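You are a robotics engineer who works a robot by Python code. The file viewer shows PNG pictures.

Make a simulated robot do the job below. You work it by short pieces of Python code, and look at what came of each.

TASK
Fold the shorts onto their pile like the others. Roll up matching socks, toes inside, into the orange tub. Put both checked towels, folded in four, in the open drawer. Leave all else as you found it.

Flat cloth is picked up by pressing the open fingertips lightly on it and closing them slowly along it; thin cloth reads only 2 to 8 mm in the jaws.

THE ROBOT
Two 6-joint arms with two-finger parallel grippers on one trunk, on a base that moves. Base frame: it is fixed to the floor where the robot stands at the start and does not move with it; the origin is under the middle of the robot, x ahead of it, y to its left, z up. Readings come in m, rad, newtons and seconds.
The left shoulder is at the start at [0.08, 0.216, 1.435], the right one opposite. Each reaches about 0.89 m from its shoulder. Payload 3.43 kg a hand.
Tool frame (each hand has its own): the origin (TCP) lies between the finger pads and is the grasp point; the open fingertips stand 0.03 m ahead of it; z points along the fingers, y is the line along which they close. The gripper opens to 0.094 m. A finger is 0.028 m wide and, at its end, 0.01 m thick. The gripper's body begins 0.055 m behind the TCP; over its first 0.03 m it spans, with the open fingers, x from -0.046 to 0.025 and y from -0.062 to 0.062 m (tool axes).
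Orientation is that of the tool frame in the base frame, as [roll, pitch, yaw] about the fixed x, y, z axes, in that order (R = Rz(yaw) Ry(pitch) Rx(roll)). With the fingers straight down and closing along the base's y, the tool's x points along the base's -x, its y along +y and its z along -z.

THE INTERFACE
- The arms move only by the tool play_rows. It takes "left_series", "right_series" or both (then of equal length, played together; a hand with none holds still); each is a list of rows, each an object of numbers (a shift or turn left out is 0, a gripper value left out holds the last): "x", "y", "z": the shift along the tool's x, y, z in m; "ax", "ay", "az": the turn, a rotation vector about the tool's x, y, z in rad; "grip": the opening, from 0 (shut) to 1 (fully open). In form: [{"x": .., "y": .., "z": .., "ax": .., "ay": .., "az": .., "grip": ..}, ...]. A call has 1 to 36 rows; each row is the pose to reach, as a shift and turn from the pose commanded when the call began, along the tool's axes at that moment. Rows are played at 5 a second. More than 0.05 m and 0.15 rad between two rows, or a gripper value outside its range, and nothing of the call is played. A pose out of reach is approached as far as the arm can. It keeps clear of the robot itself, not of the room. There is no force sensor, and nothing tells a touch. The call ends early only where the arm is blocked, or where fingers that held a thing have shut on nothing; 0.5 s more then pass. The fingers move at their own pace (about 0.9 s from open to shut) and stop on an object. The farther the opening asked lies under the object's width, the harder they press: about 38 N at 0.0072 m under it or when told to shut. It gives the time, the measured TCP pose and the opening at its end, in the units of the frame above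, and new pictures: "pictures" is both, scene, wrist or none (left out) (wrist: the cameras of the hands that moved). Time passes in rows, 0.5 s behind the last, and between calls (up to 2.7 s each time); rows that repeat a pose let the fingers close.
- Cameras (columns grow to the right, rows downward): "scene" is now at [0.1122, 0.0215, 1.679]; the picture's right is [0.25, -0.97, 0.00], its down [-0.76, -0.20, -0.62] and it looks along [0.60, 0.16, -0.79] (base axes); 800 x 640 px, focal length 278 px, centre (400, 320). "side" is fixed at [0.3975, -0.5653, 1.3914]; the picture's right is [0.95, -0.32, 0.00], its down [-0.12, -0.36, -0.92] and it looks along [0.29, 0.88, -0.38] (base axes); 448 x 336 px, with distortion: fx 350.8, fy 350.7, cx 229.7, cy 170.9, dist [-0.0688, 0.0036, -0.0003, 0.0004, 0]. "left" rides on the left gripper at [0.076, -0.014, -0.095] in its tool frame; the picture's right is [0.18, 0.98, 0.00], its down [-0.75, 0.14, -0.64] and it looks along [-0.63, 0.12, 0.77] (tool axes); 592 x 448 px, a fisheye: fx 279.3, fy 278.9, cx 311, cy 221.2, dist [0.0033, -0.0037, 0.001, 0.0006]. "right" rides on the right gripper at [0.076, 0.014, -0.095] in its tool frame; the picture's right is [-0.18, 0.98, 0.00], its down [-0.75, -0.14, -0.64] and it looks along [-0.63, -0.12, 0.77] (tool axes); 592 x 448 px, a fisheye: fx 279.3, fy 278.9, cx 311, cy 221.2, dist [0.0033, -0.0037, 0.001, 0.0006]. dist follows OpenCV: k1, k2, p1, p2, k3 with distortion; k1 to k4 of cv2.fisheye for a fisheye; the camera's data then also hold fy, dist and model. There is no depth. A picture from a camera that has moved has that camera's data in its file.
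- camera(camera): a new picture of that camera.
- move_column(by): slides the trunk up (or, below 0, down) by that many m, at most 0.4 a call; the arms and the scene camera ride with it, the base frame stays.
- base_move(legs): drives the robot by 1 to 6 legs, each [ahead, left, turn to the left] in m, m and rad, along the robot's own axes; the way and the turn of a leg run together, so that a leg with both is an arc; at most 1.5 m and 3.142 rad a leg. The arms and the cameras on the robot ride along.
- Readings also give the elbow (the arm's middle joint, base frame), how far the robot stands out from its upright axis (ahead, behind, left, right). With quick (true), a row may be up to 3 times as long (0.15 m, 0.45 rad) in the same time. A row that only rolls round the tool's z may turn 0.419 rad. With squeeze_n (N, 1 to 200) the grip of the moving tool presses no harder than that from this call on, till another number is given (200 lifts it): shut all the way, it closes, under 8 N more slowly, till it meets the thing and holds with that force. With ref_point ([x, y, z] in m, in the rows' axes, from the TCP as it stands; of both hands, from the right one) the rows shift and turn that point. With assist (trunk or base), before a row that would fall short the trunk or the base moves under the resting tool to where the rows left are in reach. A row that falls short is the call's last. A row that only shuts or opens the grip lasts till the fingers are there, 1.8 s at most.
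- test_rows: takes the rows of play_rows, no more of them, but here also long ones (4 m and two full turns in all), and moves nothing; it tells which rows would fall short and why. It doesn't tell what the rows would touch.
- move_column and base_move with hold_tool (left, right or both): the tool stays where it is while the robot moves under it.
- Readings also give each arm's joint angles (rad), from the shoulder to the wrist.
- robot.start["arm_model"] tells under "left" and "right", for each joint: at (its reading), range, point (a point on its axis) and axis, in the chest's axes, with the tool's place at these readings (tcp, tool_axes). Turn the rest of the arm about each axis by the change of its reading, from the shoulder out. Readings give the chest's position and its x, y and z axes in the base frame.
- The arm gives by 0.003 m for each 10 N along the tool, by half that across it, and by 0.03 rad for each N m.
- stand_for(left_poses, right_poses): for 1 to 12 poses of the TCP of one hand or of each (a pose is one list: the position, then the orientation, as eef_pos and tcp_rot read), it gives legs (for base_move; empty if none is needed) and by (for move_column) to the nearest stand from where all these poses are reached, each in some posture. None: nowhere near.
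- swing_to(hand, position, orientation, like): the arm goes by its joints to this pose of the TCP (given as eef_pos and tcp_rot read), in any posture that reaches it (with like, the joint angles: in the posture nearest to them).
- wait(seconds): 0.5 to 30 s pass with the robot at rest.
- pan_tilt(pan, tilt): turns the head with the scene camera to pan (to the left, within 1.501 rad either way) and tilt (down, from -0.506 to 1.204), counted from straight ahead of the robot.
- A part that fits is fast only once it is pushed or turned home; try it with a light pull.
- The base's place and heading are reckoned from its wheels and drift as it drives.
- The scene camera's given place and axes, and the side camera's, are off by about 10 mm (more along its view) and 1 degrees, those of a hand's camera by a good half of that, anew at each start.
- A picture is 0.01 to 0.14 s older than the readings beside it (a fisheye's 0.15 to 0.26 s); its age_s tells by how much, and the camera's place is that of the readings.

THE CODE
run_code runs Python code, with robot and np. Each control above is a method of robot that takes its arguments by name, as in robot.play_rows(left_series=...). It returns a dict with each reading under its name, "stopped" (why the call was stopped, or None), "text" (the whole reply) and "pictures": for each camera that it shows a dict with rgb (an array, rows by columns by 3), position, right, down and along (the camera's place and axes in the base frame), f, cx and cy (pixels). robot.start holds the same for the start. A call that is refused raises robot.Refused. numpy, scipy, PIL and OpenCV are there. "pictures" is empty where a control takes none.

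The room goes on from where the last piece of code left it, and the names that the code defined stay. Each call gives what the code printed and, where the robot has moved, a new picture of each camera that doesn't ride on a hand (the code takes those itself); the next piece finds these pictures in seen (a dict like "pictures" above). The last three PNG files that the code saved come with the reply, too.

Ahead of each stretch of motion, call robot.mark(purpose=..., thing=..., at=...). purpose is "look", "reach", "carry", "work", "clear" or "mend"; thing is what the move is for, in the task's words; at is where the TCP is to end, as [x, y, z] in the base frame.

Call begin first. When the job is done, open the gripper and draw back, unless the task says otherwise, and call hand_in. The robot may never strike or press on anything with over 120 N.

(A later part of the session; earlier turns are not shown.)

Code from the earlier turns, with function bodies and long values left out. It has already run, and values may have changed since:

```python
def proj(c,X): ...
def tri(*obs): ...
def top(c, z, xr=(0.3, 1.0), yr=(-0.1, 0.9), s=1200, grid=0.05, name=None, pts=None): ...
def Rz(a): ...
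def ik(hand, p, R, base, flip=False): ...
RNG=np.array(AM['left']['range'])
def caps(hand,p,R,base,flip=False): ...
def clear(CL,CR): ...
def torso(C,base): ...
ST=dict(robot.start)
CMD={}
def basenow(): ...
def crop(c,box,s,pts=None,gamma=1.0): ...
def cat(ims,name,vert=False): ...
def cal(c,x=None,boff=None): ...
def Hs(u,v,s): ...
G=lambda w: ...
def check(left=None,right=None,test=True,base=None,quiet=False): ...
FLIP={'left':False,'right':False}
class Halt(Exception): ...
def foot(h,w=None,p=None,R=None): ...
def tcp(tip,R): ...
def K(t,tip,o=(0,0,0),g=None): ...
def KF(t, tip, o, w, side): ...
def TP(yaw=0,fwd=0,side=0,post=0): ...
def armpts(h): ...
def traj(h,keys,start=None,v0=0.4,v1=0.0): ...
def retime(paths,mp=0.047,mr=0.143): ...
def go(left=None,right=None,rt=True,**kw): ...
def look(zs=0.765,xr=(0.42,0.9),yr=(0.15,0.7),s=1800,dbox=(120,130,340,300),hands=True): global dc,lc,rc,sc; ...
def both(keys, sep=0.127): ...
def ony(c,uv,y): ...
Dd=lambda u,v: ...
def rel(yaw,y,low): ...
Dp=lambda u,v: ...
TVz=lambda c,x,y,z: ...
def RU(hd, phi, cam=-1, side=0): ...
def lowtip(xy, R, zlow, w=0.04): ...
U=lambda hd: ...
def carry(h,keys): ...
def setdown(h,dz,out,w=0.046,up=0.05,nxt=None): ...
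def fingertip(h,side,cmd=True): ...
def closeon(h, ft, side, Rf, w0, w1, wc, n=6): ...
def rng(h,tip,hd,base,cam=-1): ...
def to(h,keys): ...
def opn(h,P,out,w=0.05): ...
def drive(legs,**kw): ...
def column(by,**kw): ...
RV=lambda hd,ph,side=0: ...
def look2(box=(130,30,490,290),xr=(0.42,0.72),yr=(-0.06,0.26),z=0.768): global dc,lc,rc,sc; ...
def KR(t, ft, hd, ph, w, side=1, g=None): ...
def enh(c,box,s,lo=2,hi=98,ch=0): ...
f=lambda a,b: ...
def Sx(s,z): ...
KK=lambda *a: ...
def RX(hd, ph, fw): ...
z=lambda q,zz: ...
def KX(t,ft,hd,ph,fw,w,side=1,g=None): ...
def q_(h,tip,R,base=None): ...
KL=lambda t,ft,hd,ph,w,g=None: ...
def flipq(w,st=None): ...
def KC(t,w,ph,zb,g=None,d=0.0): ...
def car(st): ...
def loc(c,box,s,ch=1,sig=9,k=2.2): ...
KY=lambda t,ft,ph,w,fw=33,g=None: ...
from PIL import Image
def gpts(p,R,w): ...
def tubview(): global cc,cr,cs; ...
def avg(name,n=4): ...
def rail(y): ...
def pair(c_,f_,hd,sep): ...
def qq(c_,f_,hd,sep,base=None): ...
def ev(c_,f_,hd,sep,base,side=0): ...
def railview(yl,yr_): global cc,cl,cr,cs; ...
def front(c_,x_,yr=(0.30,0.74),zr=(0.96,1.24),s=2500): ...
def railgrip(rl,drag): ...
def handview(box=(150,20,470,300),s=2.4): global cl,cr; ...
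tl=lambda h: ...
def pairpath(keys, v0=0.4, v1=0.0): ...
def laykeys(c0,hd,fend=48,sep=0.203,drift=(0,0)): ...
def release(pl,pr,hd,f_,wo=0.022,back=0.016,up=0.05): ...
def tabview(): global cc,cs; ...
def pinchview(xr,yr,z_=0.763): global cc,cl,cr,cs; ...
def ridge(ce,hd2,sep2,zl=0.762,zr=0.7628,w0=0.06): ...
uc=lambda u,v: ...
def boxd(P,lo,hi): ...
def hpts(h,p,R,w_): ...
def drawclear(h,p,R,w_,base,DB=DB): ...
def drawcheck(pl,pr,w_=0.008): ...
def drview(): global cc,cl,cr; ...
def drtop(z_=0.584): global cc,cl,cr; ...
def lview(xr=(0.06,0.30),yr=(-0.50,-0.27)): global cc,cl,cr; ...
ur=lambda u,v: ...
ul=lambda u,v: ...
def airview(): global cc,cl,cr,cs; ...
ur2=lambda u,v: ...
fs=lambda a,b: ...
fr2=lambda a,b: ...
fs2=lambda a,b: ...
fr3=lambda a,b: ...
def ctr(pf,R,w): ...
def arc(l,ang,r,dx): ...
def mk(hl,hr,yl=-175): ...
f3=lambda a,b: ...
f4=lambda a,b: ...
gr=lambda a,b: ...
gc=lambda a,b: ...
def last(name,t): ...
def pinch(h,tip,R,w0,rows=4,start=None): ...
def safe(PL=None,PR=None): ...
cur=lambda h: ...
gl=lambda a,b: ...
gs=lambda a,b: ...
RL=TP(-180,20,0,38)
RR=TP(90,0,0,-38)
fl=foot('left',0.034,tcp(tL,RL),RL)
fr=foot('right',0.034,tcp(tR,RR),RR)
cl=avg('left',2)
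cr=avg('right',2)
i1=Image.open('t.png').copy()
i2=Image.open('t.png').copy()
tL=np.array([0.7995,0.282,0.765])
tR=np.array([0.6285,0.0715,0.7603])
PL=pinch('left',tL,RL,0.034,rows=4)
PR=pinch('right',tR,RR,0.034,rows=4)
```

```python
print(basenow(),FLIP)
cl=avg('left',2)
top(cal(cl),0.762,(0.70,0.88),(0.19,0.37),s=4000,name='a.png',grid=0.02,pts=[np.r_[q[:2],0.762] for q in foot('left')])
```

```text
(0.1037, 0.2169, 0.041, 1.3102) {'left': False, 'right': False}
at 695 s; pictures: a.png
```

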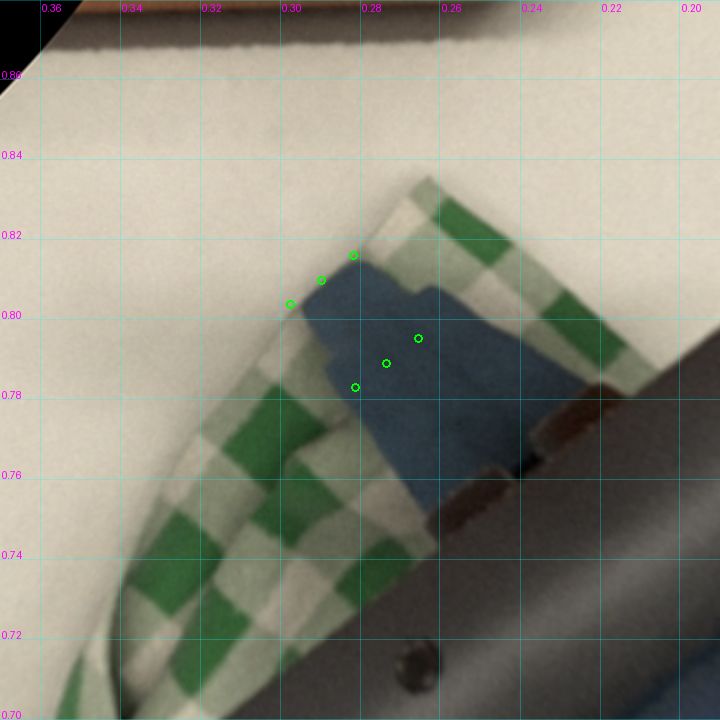

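```python
b=basenow()
for cz in (1.31,1.28,1.25,1.22,1.19):
    for bx in (b[0],b[0]+0.04):
        row=[]
        for ln in (0,5,10,15):
            R_=TP(-180,ln,0,38); q,sh,_=ik('left',tcp([0.807,0.272,0.76],R_),R_,(bx,b[1],b[2],cz)); row.append((ln,round(sh,3),round(q[3],2),round(q[5],2)))
        qr,sh,_=ik('right',*CMD['right'],(bx,b[1],b[2],cz))
        print(cz,round(bx,3),row,'right',qr.round(2))
```

```text
1.31 0.104 [(0, np.float64(0.045), np.float64(0.22), np.float64(-1.24)), (5, np.float64(0.035), np.float64(0.22), np.float64(-1.18)), (10, np.float64(0.025), np.float64(0.22), np.float64(-1.12)), (15, np.float64(0.018), np.float64(0.22), np.float64(-1.07))] right [-0.11  0.24  0.    1.53 -0.   -1.77 -0.76]
1.31 0.144 [(0, np.float64(0.011), np.float64(0.22), np.float64(-1.21)), (5, np.float64(0.001), np.float64(0.42), np.float64(-1.26)), (10, 0, np.float64(0.6), np.float64(-1.3)), (15, 0, np.float64(0.7), np.float64(-1.3))] right [-0.13  0.13  0.    1.68 -0.   -1.81 -0.74]
1.28 0.104 [(0, np.float64(0.033), np.float64(0.22), np.float64(-1.28)), (5, np.float64(0.022), np.float64(0.22), np.float64(-1.22)), (10, np.float64(0.012), np.float64(0.22), np.float64(-1.16)), (15, np.float64(0.004), np.float64(0.22), np.float64(-1.11))] right [-0.11  0.25  0.    1.61 -0.   -1.86 -0.76]
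1.28 0.144 [(0, 0, np.float64(0.49), np.float64(-1.4)), (5, 0, np.float64(0.66), np.float64(-1.43)), (10, 0, np.float64(0.77), np.float64(-1.43)), (15, 0, np.float64(0.85), np.float64(-1.42))] right [-0.13  0.15  0.    1.76 -0.   -1.9  -0.74]
1.25 0.104 [(0, np.float64(0.021), np.float64(0.22), np.float64(-1.31)), (5, np.float64(0.01), np.float64(0.22), np.float64(-1.26)), (10, np.float64(0.0), np.float64(0.42), np.float64(-1.31)), (15, 0, np.float64(0.6), np.float64(-1.35))] right [-0.11  0.27  0.    1.68 -0.   -1.95 -0.76]
1.25 0.144 [(0, 0, np.float64(0.68), np.float64(-1.54)), (5, 0, np.float64(0.81), np.float64(-1.55)), (10, 0, np.float64(0.89), np.float64(-1.54)), (15, 0, np.float64(0.96), np.float64(-1.52))] right [-0.13  0.17  0.    1.82 -0.   -1.99 -0.74]
1.22 0.104 [(0, np.float64(0.011), np.float64(0.22), np.float64(-1.35)), (5, 0, np.float64(0.44), np.float64(-1.42)), (10, 0, np.float64(0.63), np.float64(-1.46)), (15, 0, np.float64(0.74), np.float64(-1.46))] right [-0.11  0.3   0.    1.74 -0.   -2.04 -0.76]
1.22 0.144 [(0, 0, np.float64(0.81), np.float64(-1.65)), (5, 0, np.float64(0.91), np.float64(-1.65)), (10, 0, np.float64(0.99), np.float64(-1.63)), (15, 0, np.float64(1.05), np.float64(-1.61))] right [-0.13  0.2   0.    1.89 -0.   -2.08 -0.74]
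1.19 0.104 [(0, np.float64(0.002), np.float64(0.38), np.float64(-1.48)), (5, 0, np.float64(0.62), np.float64(-1.55)), (10, 0, np.float64(0.75), np.float64(-1.57)), (15, 0, np.float64(0.85), np.float64(-1.56))] right [-0.11  0.33  0.    1.8  -0.   -2.13 -0.76]
1.19 0.144 [(0, 0, np.float64(0.9), np.float64(-1.74)), (5, 0, np.float64(0.99), np.float64(-1.73)), (10, 0, np.float64(1.07), np.float64(-1.72)), (15, 0, np.float64(1.13), np.float64(-1.69))] right [-0.13  0.23  0.    1.94 -0.   -2.17 -0.74]
at 695 s; pictures: none, as the robot has not moved
```

```python
b=basenow()
C_=np.array([0.836,0.263]); u=np.array([0.766,-0.643]); v=np.array([0.643,0.766])
pc=C_-0.030*v-0.012*u; print(pc)
for cz in (1.31,1.28,1.26):
    row=[]
    for ln in (8,12,16,20,24):
        R_=TP(-180,ln,0,-35); q,sh,_=ik('left',tcp([*pc,0.762],R_),R_,(b[0],b[1],b[2],cz)); row.append((ln,round(float(sh),3),round(float(q[3]),2),round(float(q[6]),2)))
    print(cz,row)
# apex search
import itertools
def best(c,hd,sep,cz,yl=-180,f0=40):
    off=Rz(np.radians(hd))@np.array([0,sep/2,0]); bb=(b[0],b[1],b[2],cz); opt={}
    for h,tip,yw in(('left',np.array(c)+off,yl),('right',np.array(c)-off,90)):
        L=[]
        for f,sd,dy in itertools.product((20,30,40,50,60,70),(-20,-10,0,10,20,30),(0,10,20,30)):
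            R_=TP(yw,f,sd,hd+dy); Cc,q,sh,mar=caps(h,tcp(tip,R_),R_,bb,False); t=torso(Cc,bb)
            if sh==0 and mar>0.1 and t>0.02: L.append((abs(f-f0)*0.5+abs(sd)+dy,f,sd,dy,round(float(mar),2),round(float(t),3),Cc))
        L.sort(key=lambda a:a[0]); opt[h]=L[:25]
    out=[(a[0]+c_[0],a[1:6],c_[1:6],round(float(clear(a[6],c_[6])),3)) for a in opt['left'] for c_ in opt['right']]
    out=[o for o in out if o[3]>0.02]; out.sort(key=lambda a:a[0]); return out[:3]
for cz in(1.31,1.26):
    for hd in(-38,-30):
        uu=np.array([np.cos(np.radians(hd)),np.sin(np.radians(hd))]); c=np.r_[np.array([0.74,0.16])-0.228*uu,0.938]
        print(cz,hd,c.round(3),best(c,hd,0.235,cz))
```

```text
[0.807518 0.247736]
1.31 [(8, 0.024, 0.22, 2.78), (12, 0.012, 0.22, 2.76), (16, 0.0, 0.42, 2.74), (20, 0.0, 0.62, 2.73), (24, 0.0, 0.74, 2.71)]
1.28 [(8, 0.011, 0.22, 2.78), (12, 0.0, 0.47, 2.77), (16, 0.0, 0.67, 2.76), (20, 0.0, 0.79, 2.75), (24, 0.0, 0.89, 2.73)]
1.26 [(8, 0.003, 0.32, 2.79), (12, 0.0, 0.62, 2.78), (16, 0.0, 0.77, 2.77), (20, 0.0, 0.88, 2.76), (24, 0.0, 0.97, 2.74)]
1.31 -38 [0.56  0.3   0.938] [(50.0, (40, 0, 0, 0.32, 0.069), (20, 20, 20, 0.11, 0.023), 0.162), (55.0, (30, 0, 0, 0.14, 0.09), (20, 20, 20, 0.11, 0.023), 0.159), (55.0, (50, 0, 0, 0.42, 0.049), (20, 20, 20, 0.11, 0.023), 0.162)]
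1.31 -30 [0.543 0.274 0.938] []
1.26 -38 [0.56  0.3   0.938] []
1.26 -30 [0.543 0.274 0.938] []
at 695 s; pictures: none, as the robot has not moved
```

```python
def feas(c,hd,sep,bb,fs=(20,30,40,50,60,70,80),sides=(0,)):
    out=[]
    for f in fs:
      for sd in sides:
        P_=pair(c,f,hd,sep); Cs={}; m=9;t=9;s_=0
        for h in P_:
            R_=TP(-90 if h=='left' else 90,f,sd if h=='right' else 0,hd)
            Cs[h],q,sh,mar=caps(h,tcp(P_[h][0],R_),R_,bb,False); m=min(m,mar); t=min(t,torso(Cs[h],bb)); s_=max(s_,sh)
        if s_==0 and m>0.08 and t>0.015 and clear(Cs['left'],Cs['right'])>0.02: out.append(f if sd==0 else (f,sd))
    return out
for bx,by,bh in((0.104,0.217,0.041),(0.05,0.217,0.041),(0.0,0.217,0.041),(0.104,0.32,-0.25),(0.104,0.40,-0.35),(0.104,0.30,0.0)):
  for cz in(1.26,1.31,1.38):
    hd=-38; uu=np.array([np.cos(np.radians(hd)),np.sin(np.radians(hd))]); P0=np.array([0.74,0.16]); bb=(bx,by,bh,cz)
    print(bb,'start',feas(np.r_[P0,1.16],hd,0.235,bb),'apex',feas(np.r_[P0-0.228*uu,0.938],hd,0.235,bb),'end',feas(np.r_[P0-0.025*uu,0.77],hd,0.235,bb))
print({k:v for k,v in ST.items() if 'stand' in k or 'out' in k})
```

```text
(0.104, 0.217, 0.041, 1.26) start [70, 80] apex [] end [20, 30, 40, 50, 60, 70]
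(0.104, 0.217, 0.041, 1.31) start [60, 70, 80] apex [] end [20, 30, 40, 50, 60, 80]
(0.104, 0.217, 0.041, 1.38) start [60, 70, 80] apex [] end [30, 40, 50]
(0.05, 0.217, 0.041, 1.26) start [60, 70, 80] apex [] end [20, 30, 40, 50, 60, 80]
(0.05, 0.217, 0.041, 1.31) start [60, 70, 80] apex [] end [30, 40, 50, 60, 70]
(0.05, 0.217, 0.041, 1.38) start [50, 60, 70, 80] apex [] end []
(0.0, 0.217, 0.041, 1.26) start [60, 70, 80] apex [] end [50, 60]
(0.0, 0.217, 0.041, 1.31) start [50, 60, 70, 80] apex [] end []
(0.0, 0.217, 0.041, 1.38) start [50, 60, 70, 80] apex [30, 40] end []
(0.104, 0.32, -0.25, 1.26) start [60, 70, 80] apex [] end [20, 30, 40, 50, 60, 70]
(0.104, 0.32, -0.25, 1.31) start [60, 70, 80] apex [] end [20, 30, 40, 50, 60, 70, 80]
(0.104, 0.32, -0.25, 1.38) start [50, 60, 70, 80] apex [] end [20, 30, 40, 50, 60, 70]
(0.104, 0.4, -0.35, 1.26) start [60, 70, 80] apex [] end [20, 30, 40, 50, 60, 70]
(0.104, 0.4, -0.35, 1.31) start [50, 60, 70, 80] apex [] end [20, 30, 40, 50, 60, 70, 80]
(0.104, 0.4, -0.35, 1.38) start [40, 50, 60, 70, 80] apex [20, 30] end [20, 30, 40, 50, 60, 70]
(0.104, 0.3, 0.0, 1.26) start [70, 80] apex [] end [20, 30, 40, 50, 60, 70]
(0.104, 0.3, 0.0, 1.31) start [60, 70, 80] apex [] end [20, 30, 40, 50, 60, 80]
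(0.104, 0.3, 0.0, 1.38) start [50, 60, 70, 80] apex [] end [40, 50]
{'stands out': [0.73, 0.37, 0.35, 0.37], 'left hand out of reach, approached as far as the arm can': 'row 3 (row 3: joint 5 at its end (1 is at the shoulder); short by 0.019 m and 0.0 rad)', "left joints allow a turn about the tool's z of": [0.873, -4.887], "right joints allow a turn about the tool's z of": [3.665, -2.094]}
at 695 s; pictures: none, as the robot has not moved
```

```python
dg=np.array([np.cos(np.radians(5)),np.sin(np.radians(5))])
RL=TP(-180,21,0,5); tL=np.r_[C_-0.021*dg,0.765]
print(ik('left',tcp(tL,RL),RL,basenow())[:2])
robot.mark(purpose='mend',thing='green checked towel',at=list(map(float,tcp(tL,RL))))
t0=tl('left')
PL=traj('left',[K(2,t0+[0.001,-0.001,0.011],CMD['left'][1],0.0),K(7,tL+[-0.006,0,0.018],RL,G(0.036))])
if safe(PL,None)>0.012:
    go(PL,None)
    cl=avg('left',2); fl=foot('left',0.036,tcp(tL,RL),RL)
    top(cal(cl),0.762,(0.72,0.88),(0.18,0.34),s=4500,name='a.png',grid=0.02,pts=[np.r_[q[:2],0.762] for q in fl])
    crop(cl,(130,10,520,330),2.5,None,0.7).save('b.png')
```

```text
(array([-0.35652382,  0.77267496,  0.        ,  0.62107753, -0.16174324,
       -1.0599025 , -2.68338278]), 0)
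clear [0.078 0.078 0.079 0.081 0.086 0.092 0.094] 0.094
rows 8 {'left': (0.005, 0.129)} arms/torso/joint margin/short [0.078 0.172 0.303 0.   ]
every row is in reach
t 696.7 stopped None base [0.1033, 0.2162, 0.041] chest z 1.3101
  left [0.7977 0.2601 0.8108] err mm [-0.7 -0.1 -0.2] rot err [ 0.002 -0.003 -0.002] w 0.0357 q [-0.365, 0.71, 0.0, 0.796, -0.159, -1.168, -2.697]
  right [0.6287 0.0716 0.7916] err mm [0.2 0.1 1.3] rot err [ 0.001  0.001 -0.002] w 0.0025 q [-0.106, 0.241, 0.0, 1.539, 0.002, -1.78, -0.756]
wall 7.9
at 697 s; pictures: scene, side, a.png, b.png
```

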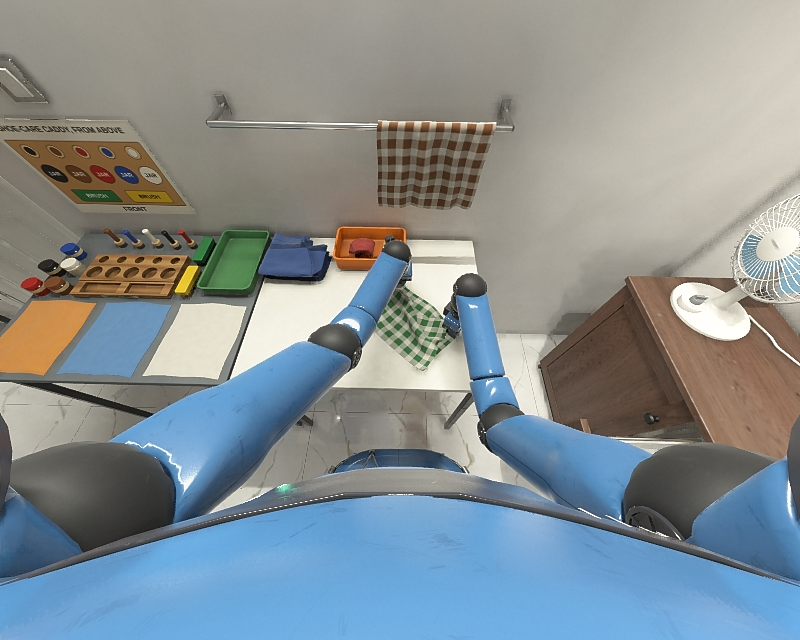

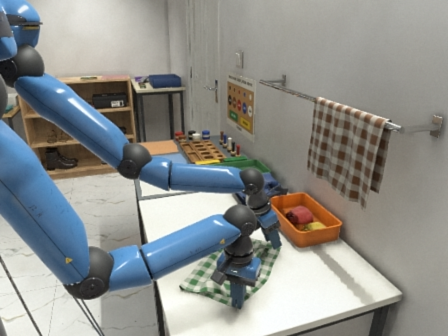

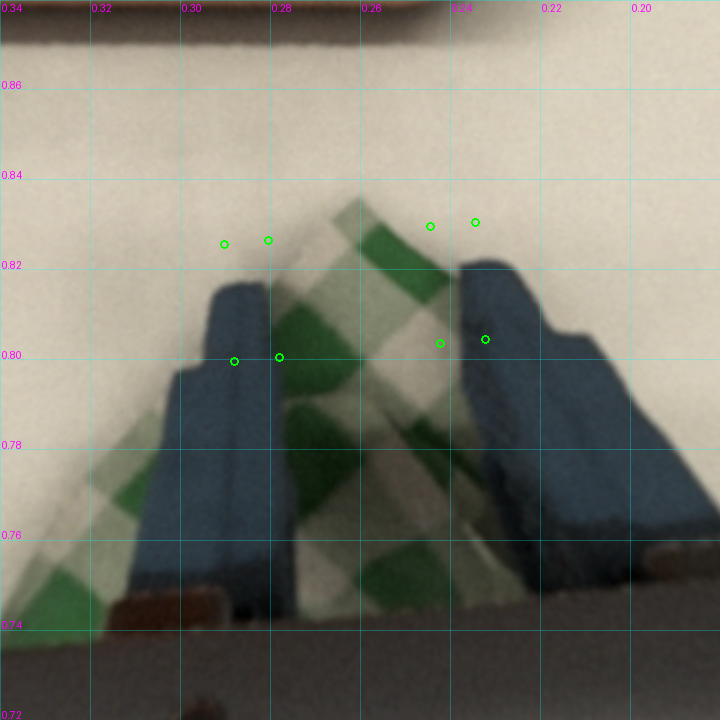

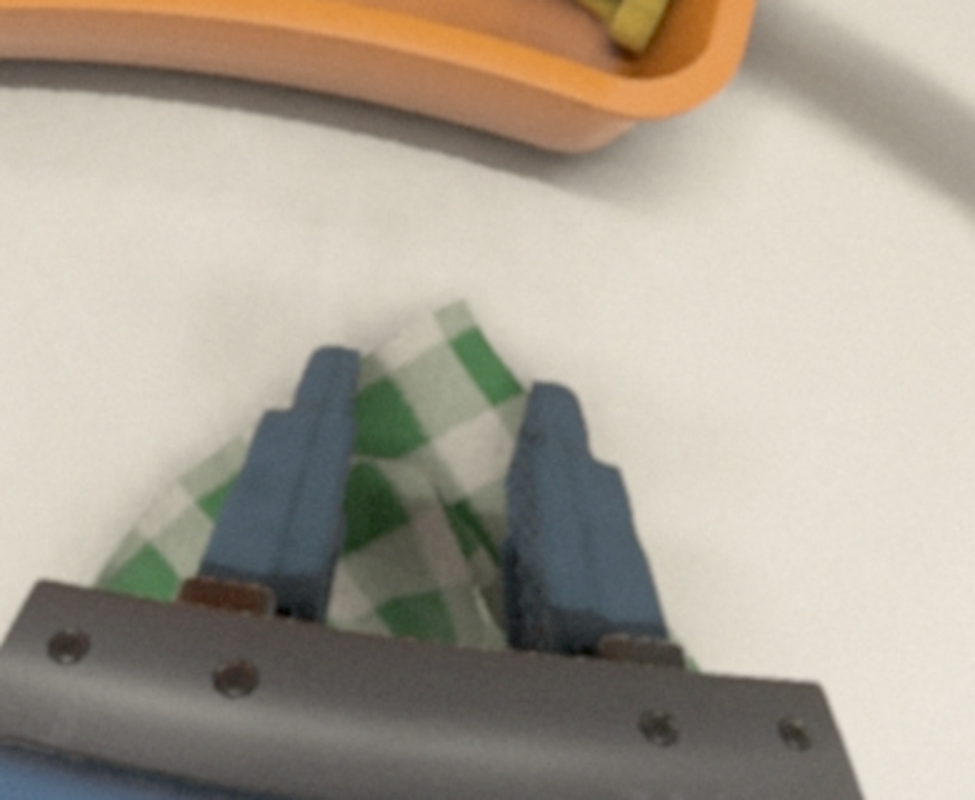

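```python
tL=tL+[0.0005,-0.001,0]
PL=pinch('left',tL,RL,0.036,rows=3)
go(PL,None)
handview()
```

```text
rows 9 {'left': (0.0087, 0.0)} arms/torso/joint margin/short [0.094 0.175 0.308 0.   ]
every row is in reach
t 700.8 stopped None base [0.1033, 0.2162, 0.041] chest z 1.3102
  left [0.8041 0.2588 0.7941] err mm [-0.8 -0.4  1.1] rot err [-0.001 -0.004 -0.001] w 0.002 q [-0.363, 0.768, 0.0, 0.634, -0.162, -1.063, -2.683]
  right [0.6287 0.0716 0.7916] err mm [0.2 0.1 1.3] rot err [ 0.003  0.    -0.002] w 0.0025 q [-0.106, 0.241, 0.0, 1.539, 0.002, -1.78, -0.756]
wall 15.3
at 701 s; pictures: scene, side, a.png
```

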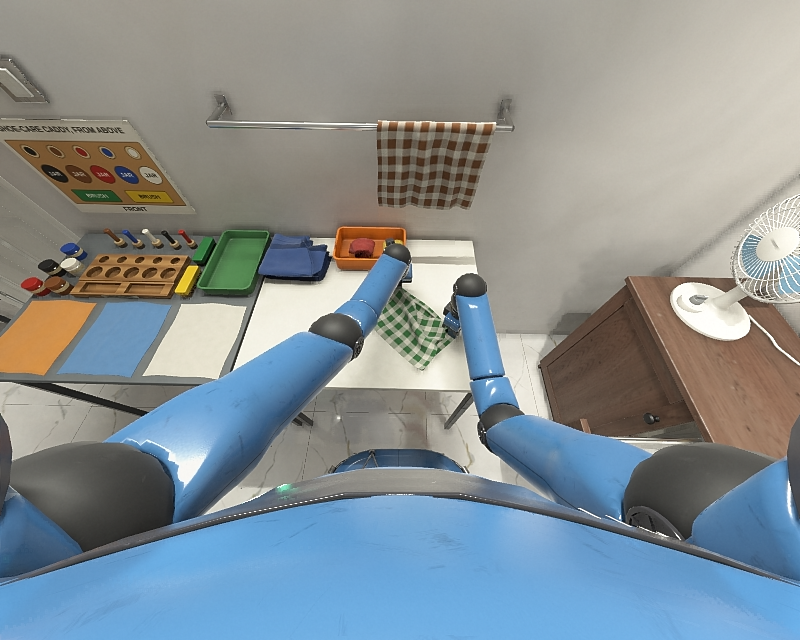

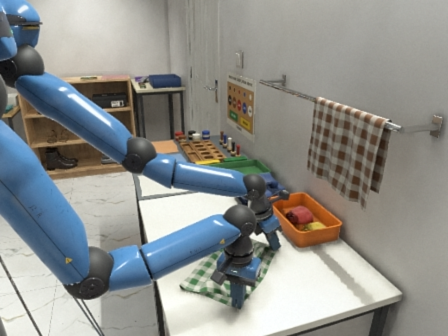

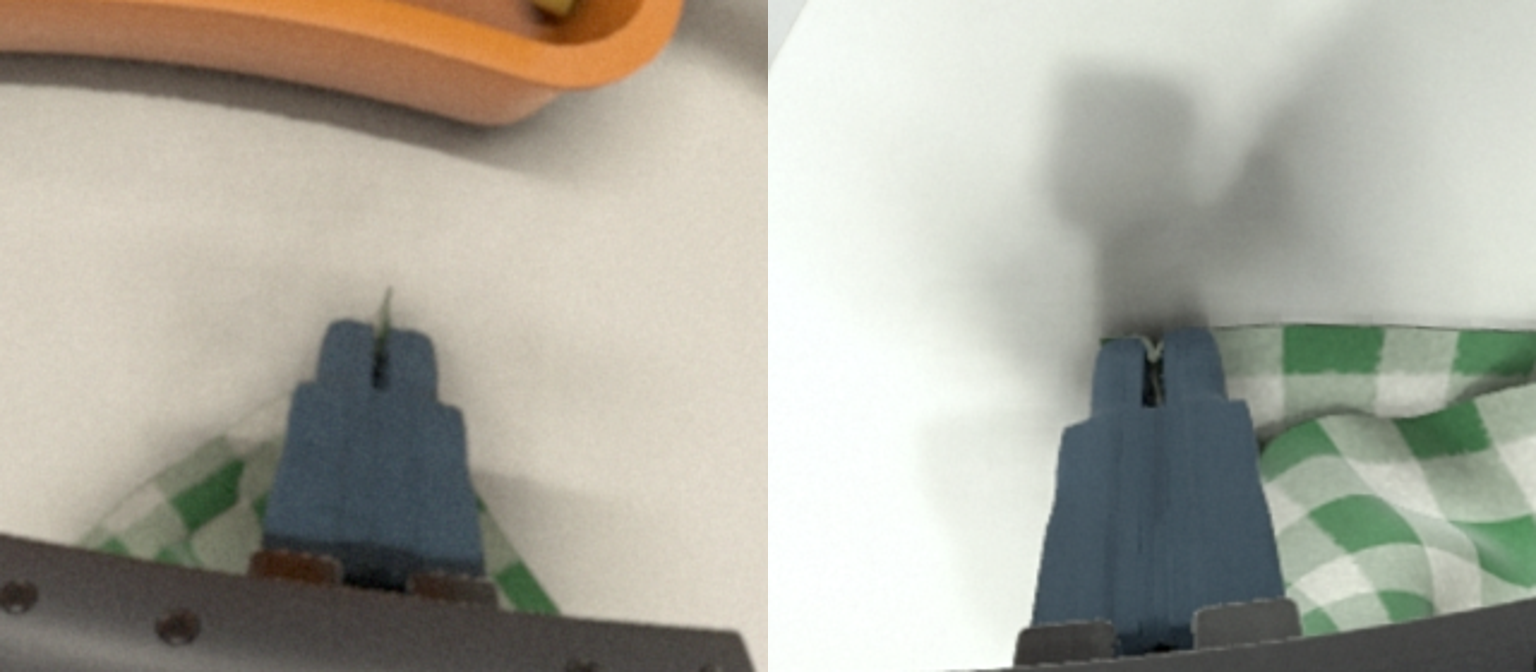

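```python
def spath(keys,v0=0.4,v1=0.0):
    # (row, centre, heading, sep, (lean,post) left, (lean,side,post) right, grip)
    kl=[];kr=[]
    for t,c_,hd,sep,l_,r_,g in keys:
        off=Rz(np.radians(hd))@np.array([0,sep/2,0]); c_=np.array(c_,float)
        kl.append(K(t,c_+off,TP(-180,l_[0],0,l_[1]),g)); kr.append(K(t,c_-off,TP(90,r_[0],r_[1],r_[2]),g))
    return traj('left',kl,v0=v0,v1=v1),traj('right',kr,v0=v0,v1=v1)
robot.mark(purpose='mend',thing='green checked towel',at=[0.73,0.165,1.2])
PL,PR=spath([(3,(0.719,0.168,0.80),-44,0.258,(24,4),(6,0,-38),0.0),(8,(0.712,0.175,0.95),-41,0.254,(42,2),(32,0,-36),0.0),(12,(0.722,0.17,1.10),-39,0.254,(58,0),(55,0,-33),0.0),(16,(0.735,0.16,1.20),-38,0.254,(70,0),(70,0,-30),0.0)])
if safe(PL,PR)>0.012:
    go(PL,PR)
    cc=avg('scene',2); cs=avg('side',2)
    cat([crop(cs,(130,80,310,290),4,None,0.8),crop(cc,(310,160,520,400),3.5,None,0.8)],'a.png')
```

```text
clear [0.091 0.085 0.079 0.072 0.063 0.054 0.047 0.042 0.039 0.036 0.035 0.034
 0.034 0.035 0.036 0.036] 0.036
rows 16 {'left': (0.0385, 0.075), 'right': (0.038, 0.108)} arms/torso/joint margin/short [0.034 0.059 0.048 0.   ]
every row is in reach
t 704.5 stopped None base [0.1033, 0.2162, 0.041] chest z 1.3101
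  left [0.7836 0.2594 1.2103] err mm [-1.4 -0.7  0. ] rot err [ 0.002 -0.005  0.001] w 0.002 q [-0.447, 0.627, 0.0, 1.918, -0.389, -1.361, -2.915]
  right [0.6344 0.0752 1.2103] err mm [2.  1.2 0. ] rot err [-0.001  0.004 -0.004] w 0.0025 q [-0.503, 0.417, 0.0, 2.386, -0.997, -1.749, -1.274]
wall 14.2
at 705 s; pictures: scene, side, a.png
```

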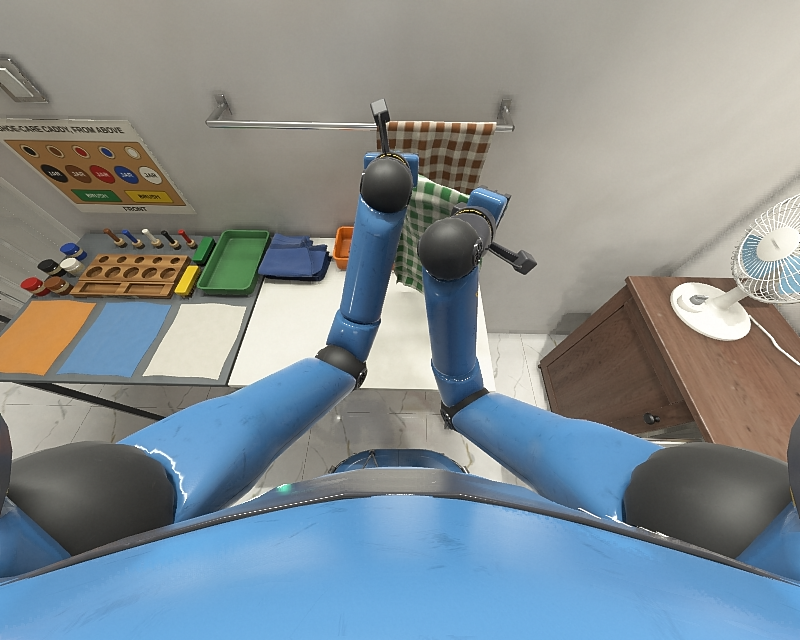

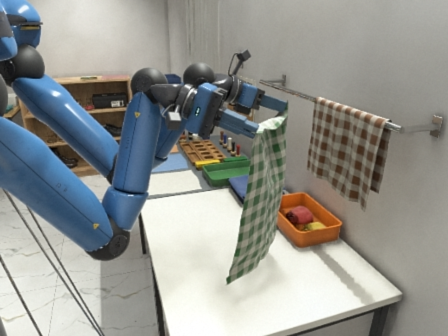

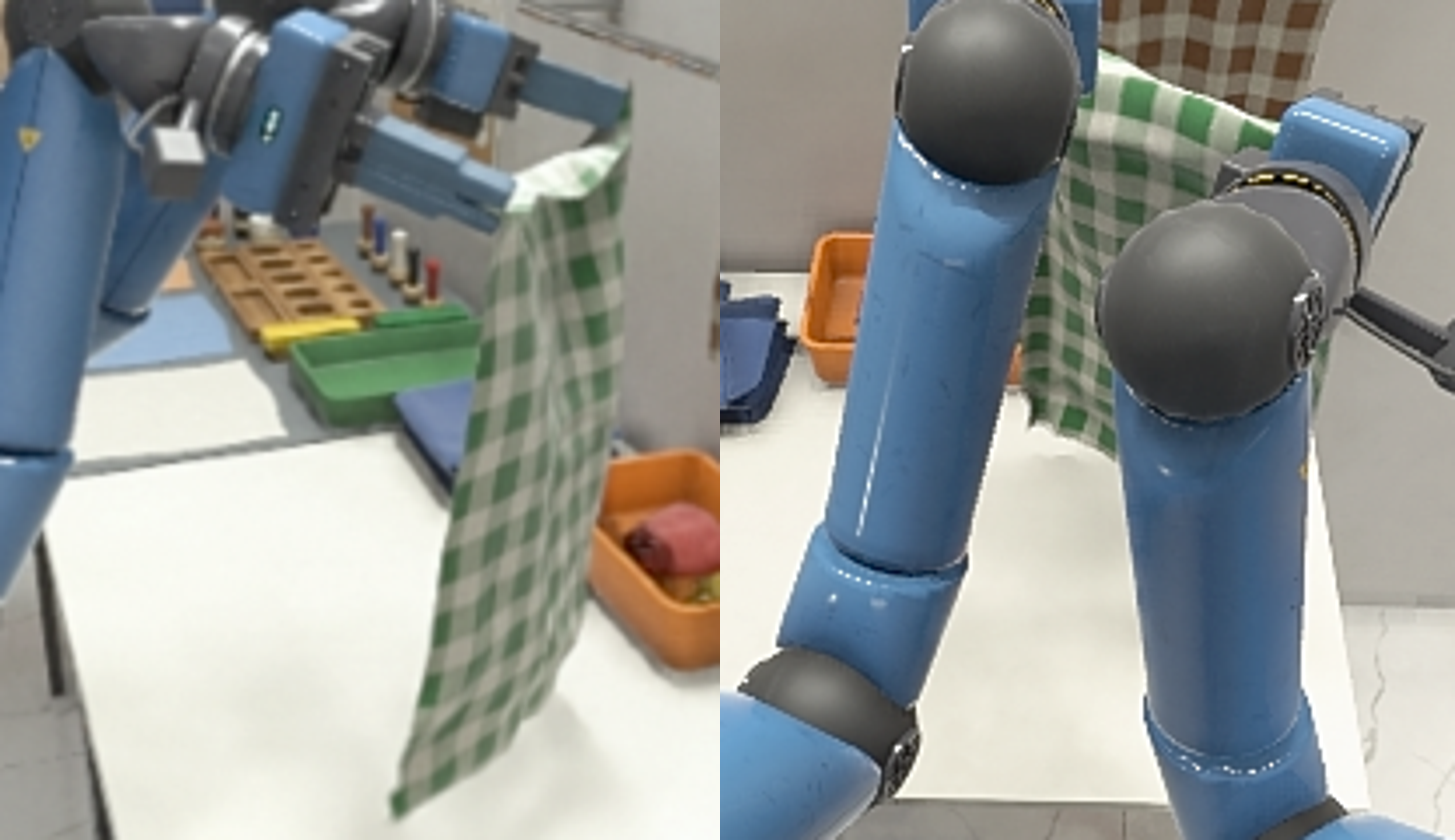

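```python
cc=avg('scene',3); cs=avg('side',3); cr=avg('right',2); cl=avg('left',2)
cat([crop(cs,(205,105,305,295),5,None,0.8),crop(cc,(380,220,450,305),11,None,0.8)],'a.png')
cat([crop(cl,(0,0,592,448),1.4,None,0.7),crop(cr,(0,0,592,448),1.4,None,0.7)],'b.png')
```

```text
at 707 s; pictures: a.png, b.png
```

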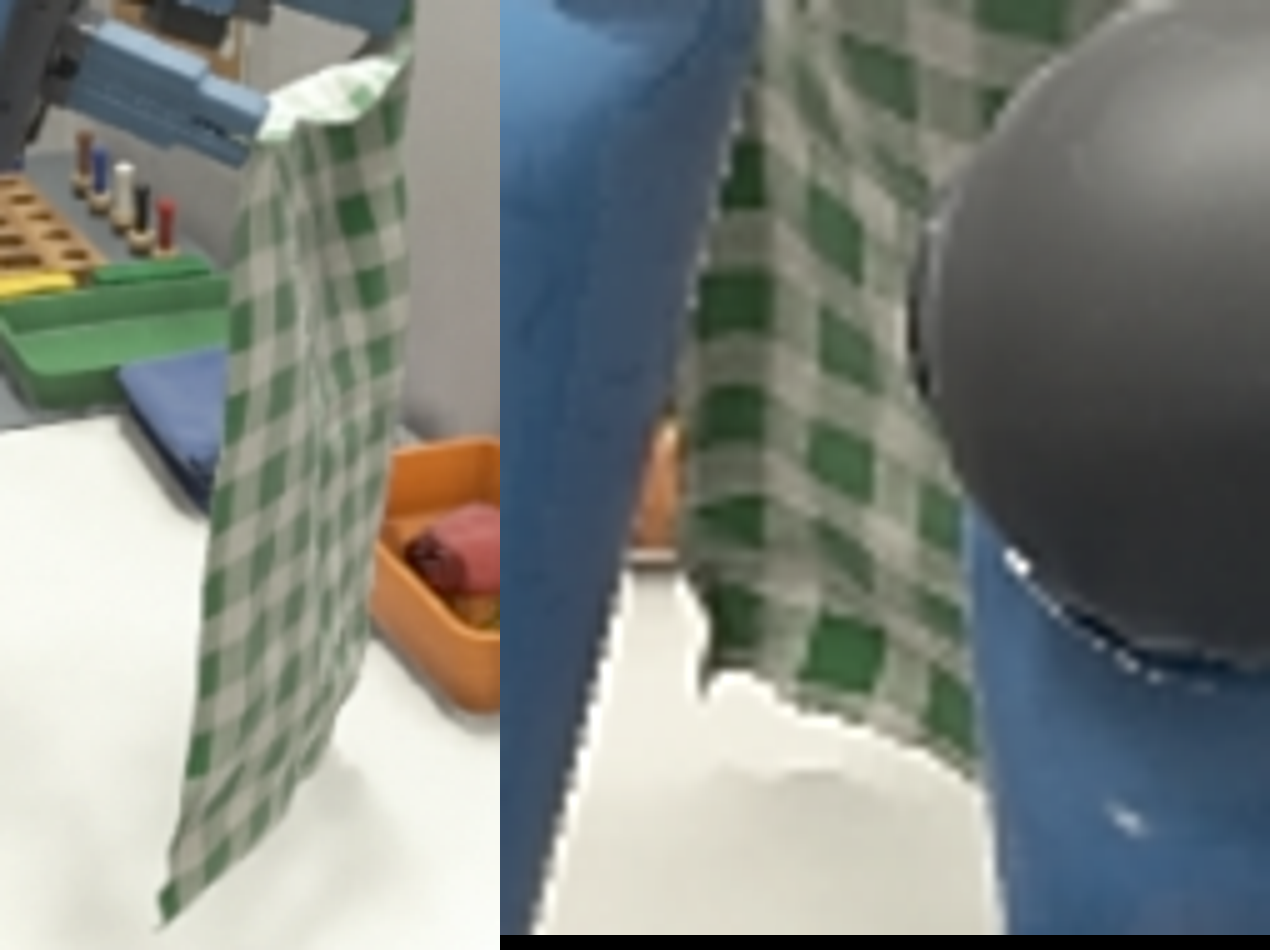

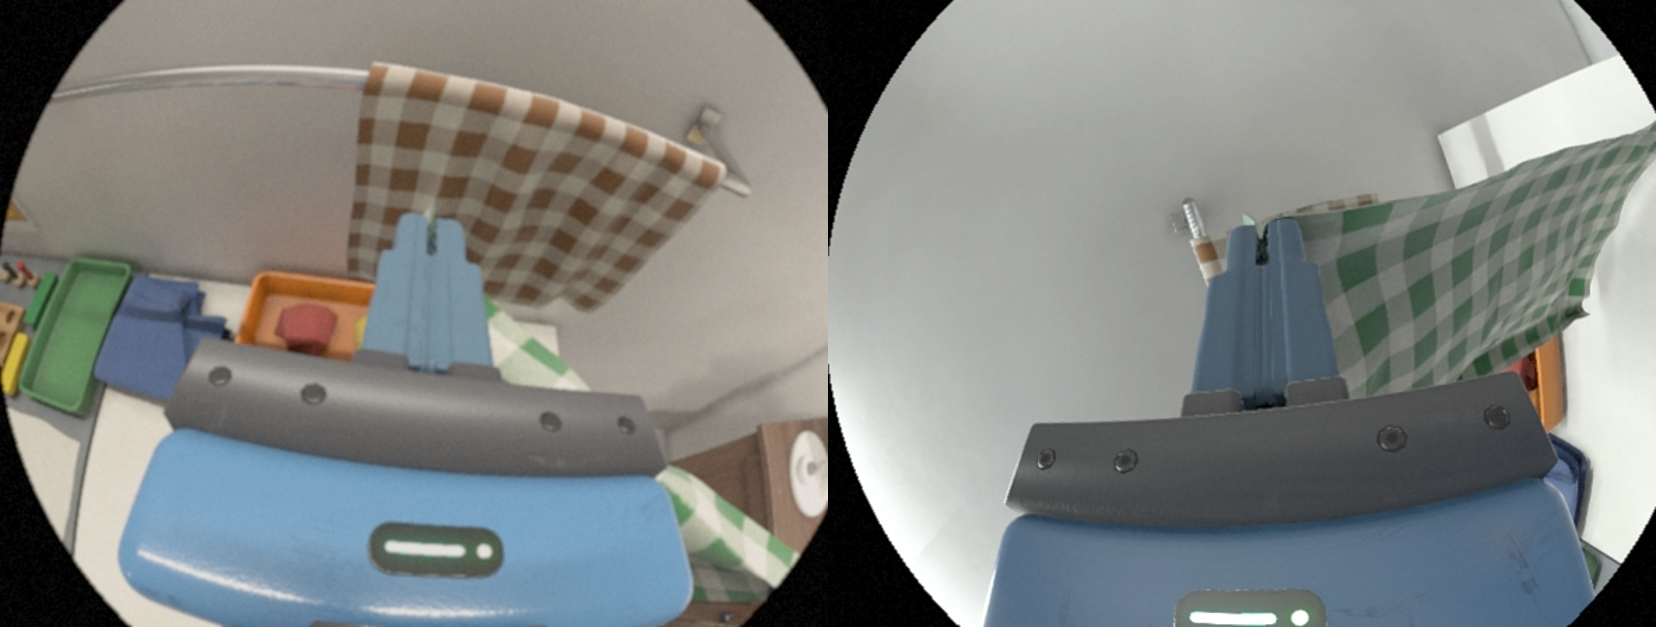

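```python
cr=avg('right',4)
cat([crop(cr,(440,150,570,300),6,None,0.6),crop(cc,(380,170,450,305),6.6,None,0.6)],'a.png')
print(tri((cal(cc),(398.5,283)),(cal(cr),(542,225))))
print(proj(cal(cs),[[0.655,0.06,0.81],[0.80,0.27,0.81]]))
```

```text
(array([0.7851, 0.2486, 0.8144]), [0.0055, 0.0055])
[[248.83786934 288.17568024]
 [268.2367231  232.98499674]]
at 707 s; pictures: a.png
```

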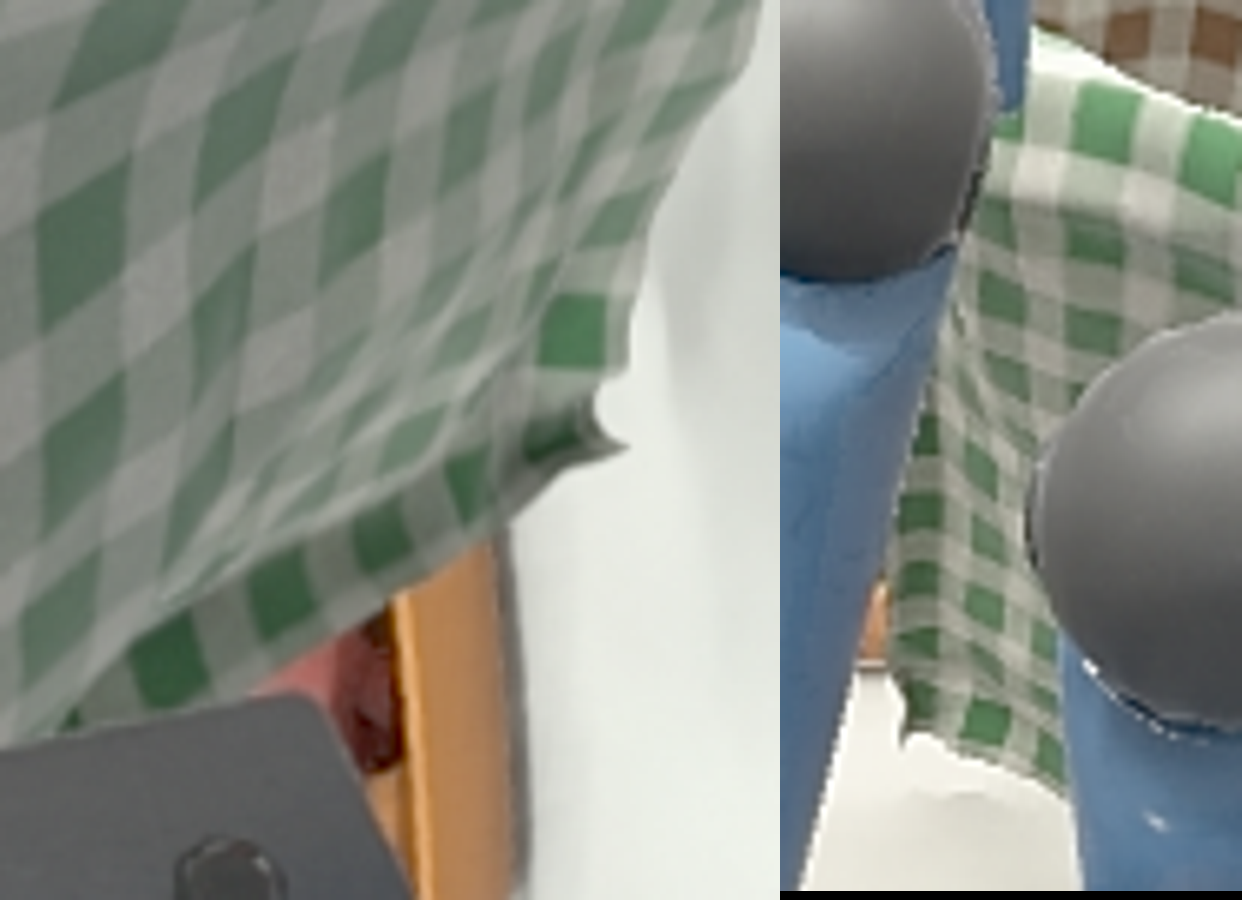

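```python
b=basenow(); hd=-38; uu=np.array([np.cos(np.radians(hd)),np.sin(np.radians(hd)),0]); vv=np.array([-uu[1],uu[0],0]); P0=np.array([0.76,0.145,0]); SEP=0.248
def opts(h,tip,f0):
    L=[]
    for f,sd,dy in itertools.product(range(10,81,5),range(-10,31,5),(-10,-5,0,5,10,15,20,25,30)):
        R_=TP(-135 if h=='left' else 90,f,sd,hd+dy); Cc,q,sh,mar=caps(h,tcp(tip,R_),R_,b,False)
        if sh==0 and mar>0.13:
            t=torso(Cc,b)
            if t>0.025: L.append((abs(f-f0)*0.3+abs(sd)+abs(dy),f,sd,dy,round(float(mar),2),round(float(t),3)))
    L.sort(); return L[:3]
for s_,z_,f0 in((0,1.16,65),(0.05,1.115,58),(0.122,1.045,48),(0.185,0.982,40),(0.228,0.938,35),(0.13,0.885,35),(0.02,0.772,35)):
    c=P0-s_*uu+[0,0,z_]
    print(s_,z_,'L',opts('left',c+vv*SEP/2,f0),'\n      R',opts('right',c-vv*SEP/2,f0))
```

```text
0 1.16 L [(0.0, 65, 0, 0, 0.28, 0.19), (1.5, 60, 0, 0, 0.3, 0.2), (1.5, 70, 0, 0, 0.25, 0.181)] 
      R [(0.0, 65, 0, 0, 0.23, 0.097), (1.5, 60, 0, 0, 0.14, 0.112), (1.5, 70, 0, 0, 0.33, 0.084)]
0.05 1.115 L [(0.6, 60, 0, 0, 0.26, 0.169), (0.8999999999999999, 55, 0, 0, 0.28, 0.179), (2.1, 65, 0, 0, 0.24, 0.158)] 
      R [(0.6, 60, 0, 0, 0.14, 0.065), (2.1, 65, 0, 0, 0.23, 0.053), (3.5999999999999996, 70, 0, 0, 0.32, 0.043)]
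0.122 1.045 L [(0.6, 50, 0, 0, 0.22, 0.139), (0.8999999999999999, 45, 0, 0, 0.23, 0.149), (2.1, 55, 0, 0, 0.19, 0.127)] 
      R [(20.6, 50, 10, 10, 0.14, 0.026), (35.6, 50, -10, 25, 0.13, 0.026)]
0.185 0.982 L [(0.0, 40, 0, 0, 0.15, 0.113), (1.5, 35, 0, 0, 0.16, 0.124), (5.0, 40, -5, 0, 0.19, 0.121)] 
      R []
0.228 0.938 L [(5.0, 35, 0, 5, 0.16, 0.085), (6.5, 30, 0, 5, 0.18, 0.096), (6.5, 40, 0, 5, 0.13, 0.074)] 
      R [(62.5, 10, 30, 25, 0.14, 0.027)]
0.13 0.885 L [(1.5, 30, 0, 0, 0.13, 0.122), (3.0, 25, 0, 0, 0.15, 0.132), (4.5, 20, 0, 0, 0.16, 0.142)] 
      R [(0.0, 35, 0, 0, 0.16, 0.026), (5.0, 35, 0, 5, 0.2, 0.025), (5.0, 35, 5, 0, 0.22, 0.025)]
0.02 0.772 L [(4.5, 20, 0, 0, 0.14, 0.21), (5.0, 35, 0, 5, 0.17, 0.159), (6.5, 30, 0, 5, 0.21, 0.172)] 
      R [(0.0, 35, 0, 0, 0.61, 0.048), (1.5, 30, 0, 0, 0.56, 0.055), (1.5, 40, 0, 0, 0.66, 0.042)]
at 707 s; pictures: none, as the robot has not moved
```

```python
def opt1(h,tip,f0,hd_,bb,mm=0.1,tm=0.015,frange=range(10,76,5)):
    L=sorted((abs(f-f0)*0.3+abs(sd)+abs(dy),f,sd,dy) for f,sd,dy in itertools.product(frange,(0,5,10,15,20,25),(0,5,10,15,20,25)))
    for c_,f,sd,dy in L:
        R_=TP(-135 if h=='left' else 90,f,sd,hd_+dy); q,sh,_=ik(h,tcp(tip,R_),R_,bb)
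        if sh>0 or q[3]<0.5 or min(min(q[i]-RNG[i,0],RNG[i,1]-q[i]) for i in(0,1,3,4,5,6))<mm: continue
        if torso(caps(h,tcp(tip,R_),R_,bb,False)[0],bb)>tm: return (round(c_),f,sd,dy)
    return None
for hd_ in(-38,-32):
  u_=np.array([np.cos(np.radians(hd_)),np.sin(np.radians(hd_)),0]); v_=np.array([-u_[1],u_[0],0])
  for bx,cz in((0.104,1.31),(0.104,1.35),(0.104,1.38),(0.07,1.31),(0.07,1.35),(0.04,1.31)):
    bb=(bx,b[1],b[2],cz)
    o=[opt1('right',P0-s_*u_+[0,0,z_]-v_*SEP/2,f0,hd_,bb) for s_,z_,f0 in((0.122,1.045,48),(0.185,0.982,40),(0.225,0.938,35))]
    e=opt1('left',P0-0.02*u_+[0,0,0.772]+v_*SEP/2,25,hd_,bb)
    print(hd_,bx,cz,o,'endL',e)
```

```text
-38 0.104 1.31 [(4, 60, 0, 0), (20, 40, 15, 5), (23, 25, 20, 0)] endL (0, 25, 0, 0)
-38 0.104 1.35 [(2, 55, 0, 0), (15, 40, 0, 15), (18, 25, 15, 0)] endL (6, 30, 0, 5)
-38 0.104 1.38 [(1, 50, 0, 0), (10, 40, 5, 5), (13, 25, 5, 5)] endL (14, 40, 0, 10)
-38 0.07 1.31 [(2, 55, 0, 0), (15, 40, 15, 0), (15, 35, 15, 0)] endL (8, 35, 0, 5)
-38 0.07 1.35 [(1, 50, 0, 0), (6, 45, 0, 5), (10, 35, 0, 10)] endL (26, 45, 0, 20)
-38 0.04 1.31 [(2, 55, 0, 0), (4, 55, 0, 0), (12, 40, 0, 10)] endL (22, 50, 0, 15)
-32 0.104 1.31 [(2, 55, 0, 0), (12, 45, 0, 10), (16, 30, 15, 0)] endL (0, 25, 0, 0)
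-32 0.104 1.35 [(1, 50, 0, 0), (5, 40, 0, 5), (12, 30, 5, 5)] endL (0, 25, 0, 0)
-32 0.104 1.38 [(1, 50, 0, 0), (0, 40, 0, 0), (6, 30, 0, 5)] endL (6, 30, 0, 5)
-32 0.07 1.31 [(1, 50, 0, 0), (3, 50, 0, 0), (6, 40, 5, 0)] endL (2, 30, 0, 0)
-32 0.07 1.35 [(1, 50, 0, 0), (0, 40, 0, 0), (5, 35, 0, 5)] endL (9, 55, 0, 0)
-32 0.04 1.31 [(1, 50, 0, 0), (2, 45, 0, 0), (3, 45, 0, 0)] endL (9, 55, 0, 0)
at 707 s; pictures: none, as the robot has not moved
```

```python
def spath(keys,hd,v0=0.4,v1=0.0,start=(None,None)):
    # (row, centre, sep, (lean,side,dyaw) left, same right, grip)
    kl=[];kr=[]
    for t,c_,sep,l_,r_,g in keys:
        off=Rz(np.radians(hd))@np.array([0,sep/2,0]); c_=np.array(c_,float)
        kl.append(K(t,c_+off,TP(-135,l_[0],l_[1],hd+l_[2]),g)); kr.append(K(t,c_-off,TP(90,r_[0],r_[1],hd+r_[2]),g))
    return traj('left',kl,v0=v0,v1=v1,start=start[0]),traj('right',kr,v0=v0,v1=v1,start=start[1])
for h2 in(52,55,58):
    P_=pair([0.675,0.205,0.762],0,h2,0.135); Cc={h:caps(h,tcp(*P_[h]),P_[h][1],b) for h in P_}; print(h2,round(clear(Cc['left'][0],Cc['right'][0]),3),[round(Cc[h][3],2) for h in Cc],[Cc[h][2] for h in Cc])
hd=-36; uu=np.array([np.cos(np.radians(hd)),np.sin(np.radians(hd)),0]); vv=np.array([-uu[1],uu[0],0])
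robot.mark(purpose='work',thing='green checked towel',at=[0.76,0.145,1.17])
PL,PR=spath([(7,P0+[0,0,1.172],SEP,(65,0,-2),(66,0,0),0.0)],hd)
if safe(PL,PR)>0.012:
    go(PL,PR)
    cr=avg('right',3); cc=avg('scene',2); cs=avg('side',2); cl=avg('left',2)
    cat([crop(cr,(400,120,580,320),4.5,None,0.6),crop(cc,(370,170,460,305),6.6,None,0.6)],'a.png')
    cat([crop(cl,(0,60,400,448),2,None,0.7),crop(cs,(205,105,315,305),4,None,0.8)],'b.png')
```

```text
52 0.0 [np.float64(0.29), np.float64(0.45)] [0, 0]
55 -0.003 [np.float64(0.28), np.float64(0.46)] [0, 0]
58 -0.007 [np.float64(0.28), np.float64(0.46)] [0, 0]
clear [0.043 0.055 0.072 0.092 0.11  0.123 0.128] 0.128
rows 8 {'left': (0.0059, 0.129), 'right': (0.007, 0.02)} arms/torso/joint margin/short [0.042 0.087 0.105 0.   ]
every row is in reach
t 709.1 stopped None base [0.1033, 0.2162, 0.041] chest z 1.3101
  left [0.8101 0.2617 1.1845] err mm [-1.4 -0.4 -0.2] rot err [-0.003 -0.004  0.004] w 0.002 q [-0.168, 0.684, 0.0, 1.754, 0.492, -1.384, -2.702]
  right [0.6664 0.0614 1.184 ] err mm [ 1.5  0.6 -0.2] rot err [ 0.     0.    -0.002] w 0.0025 q [-0.435, 0.443, 0.0, 2.244, -0.983, -1.758, -1.159]
wall 7.0
at 710 s; pictures: scene, side, a.png, b.png
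```

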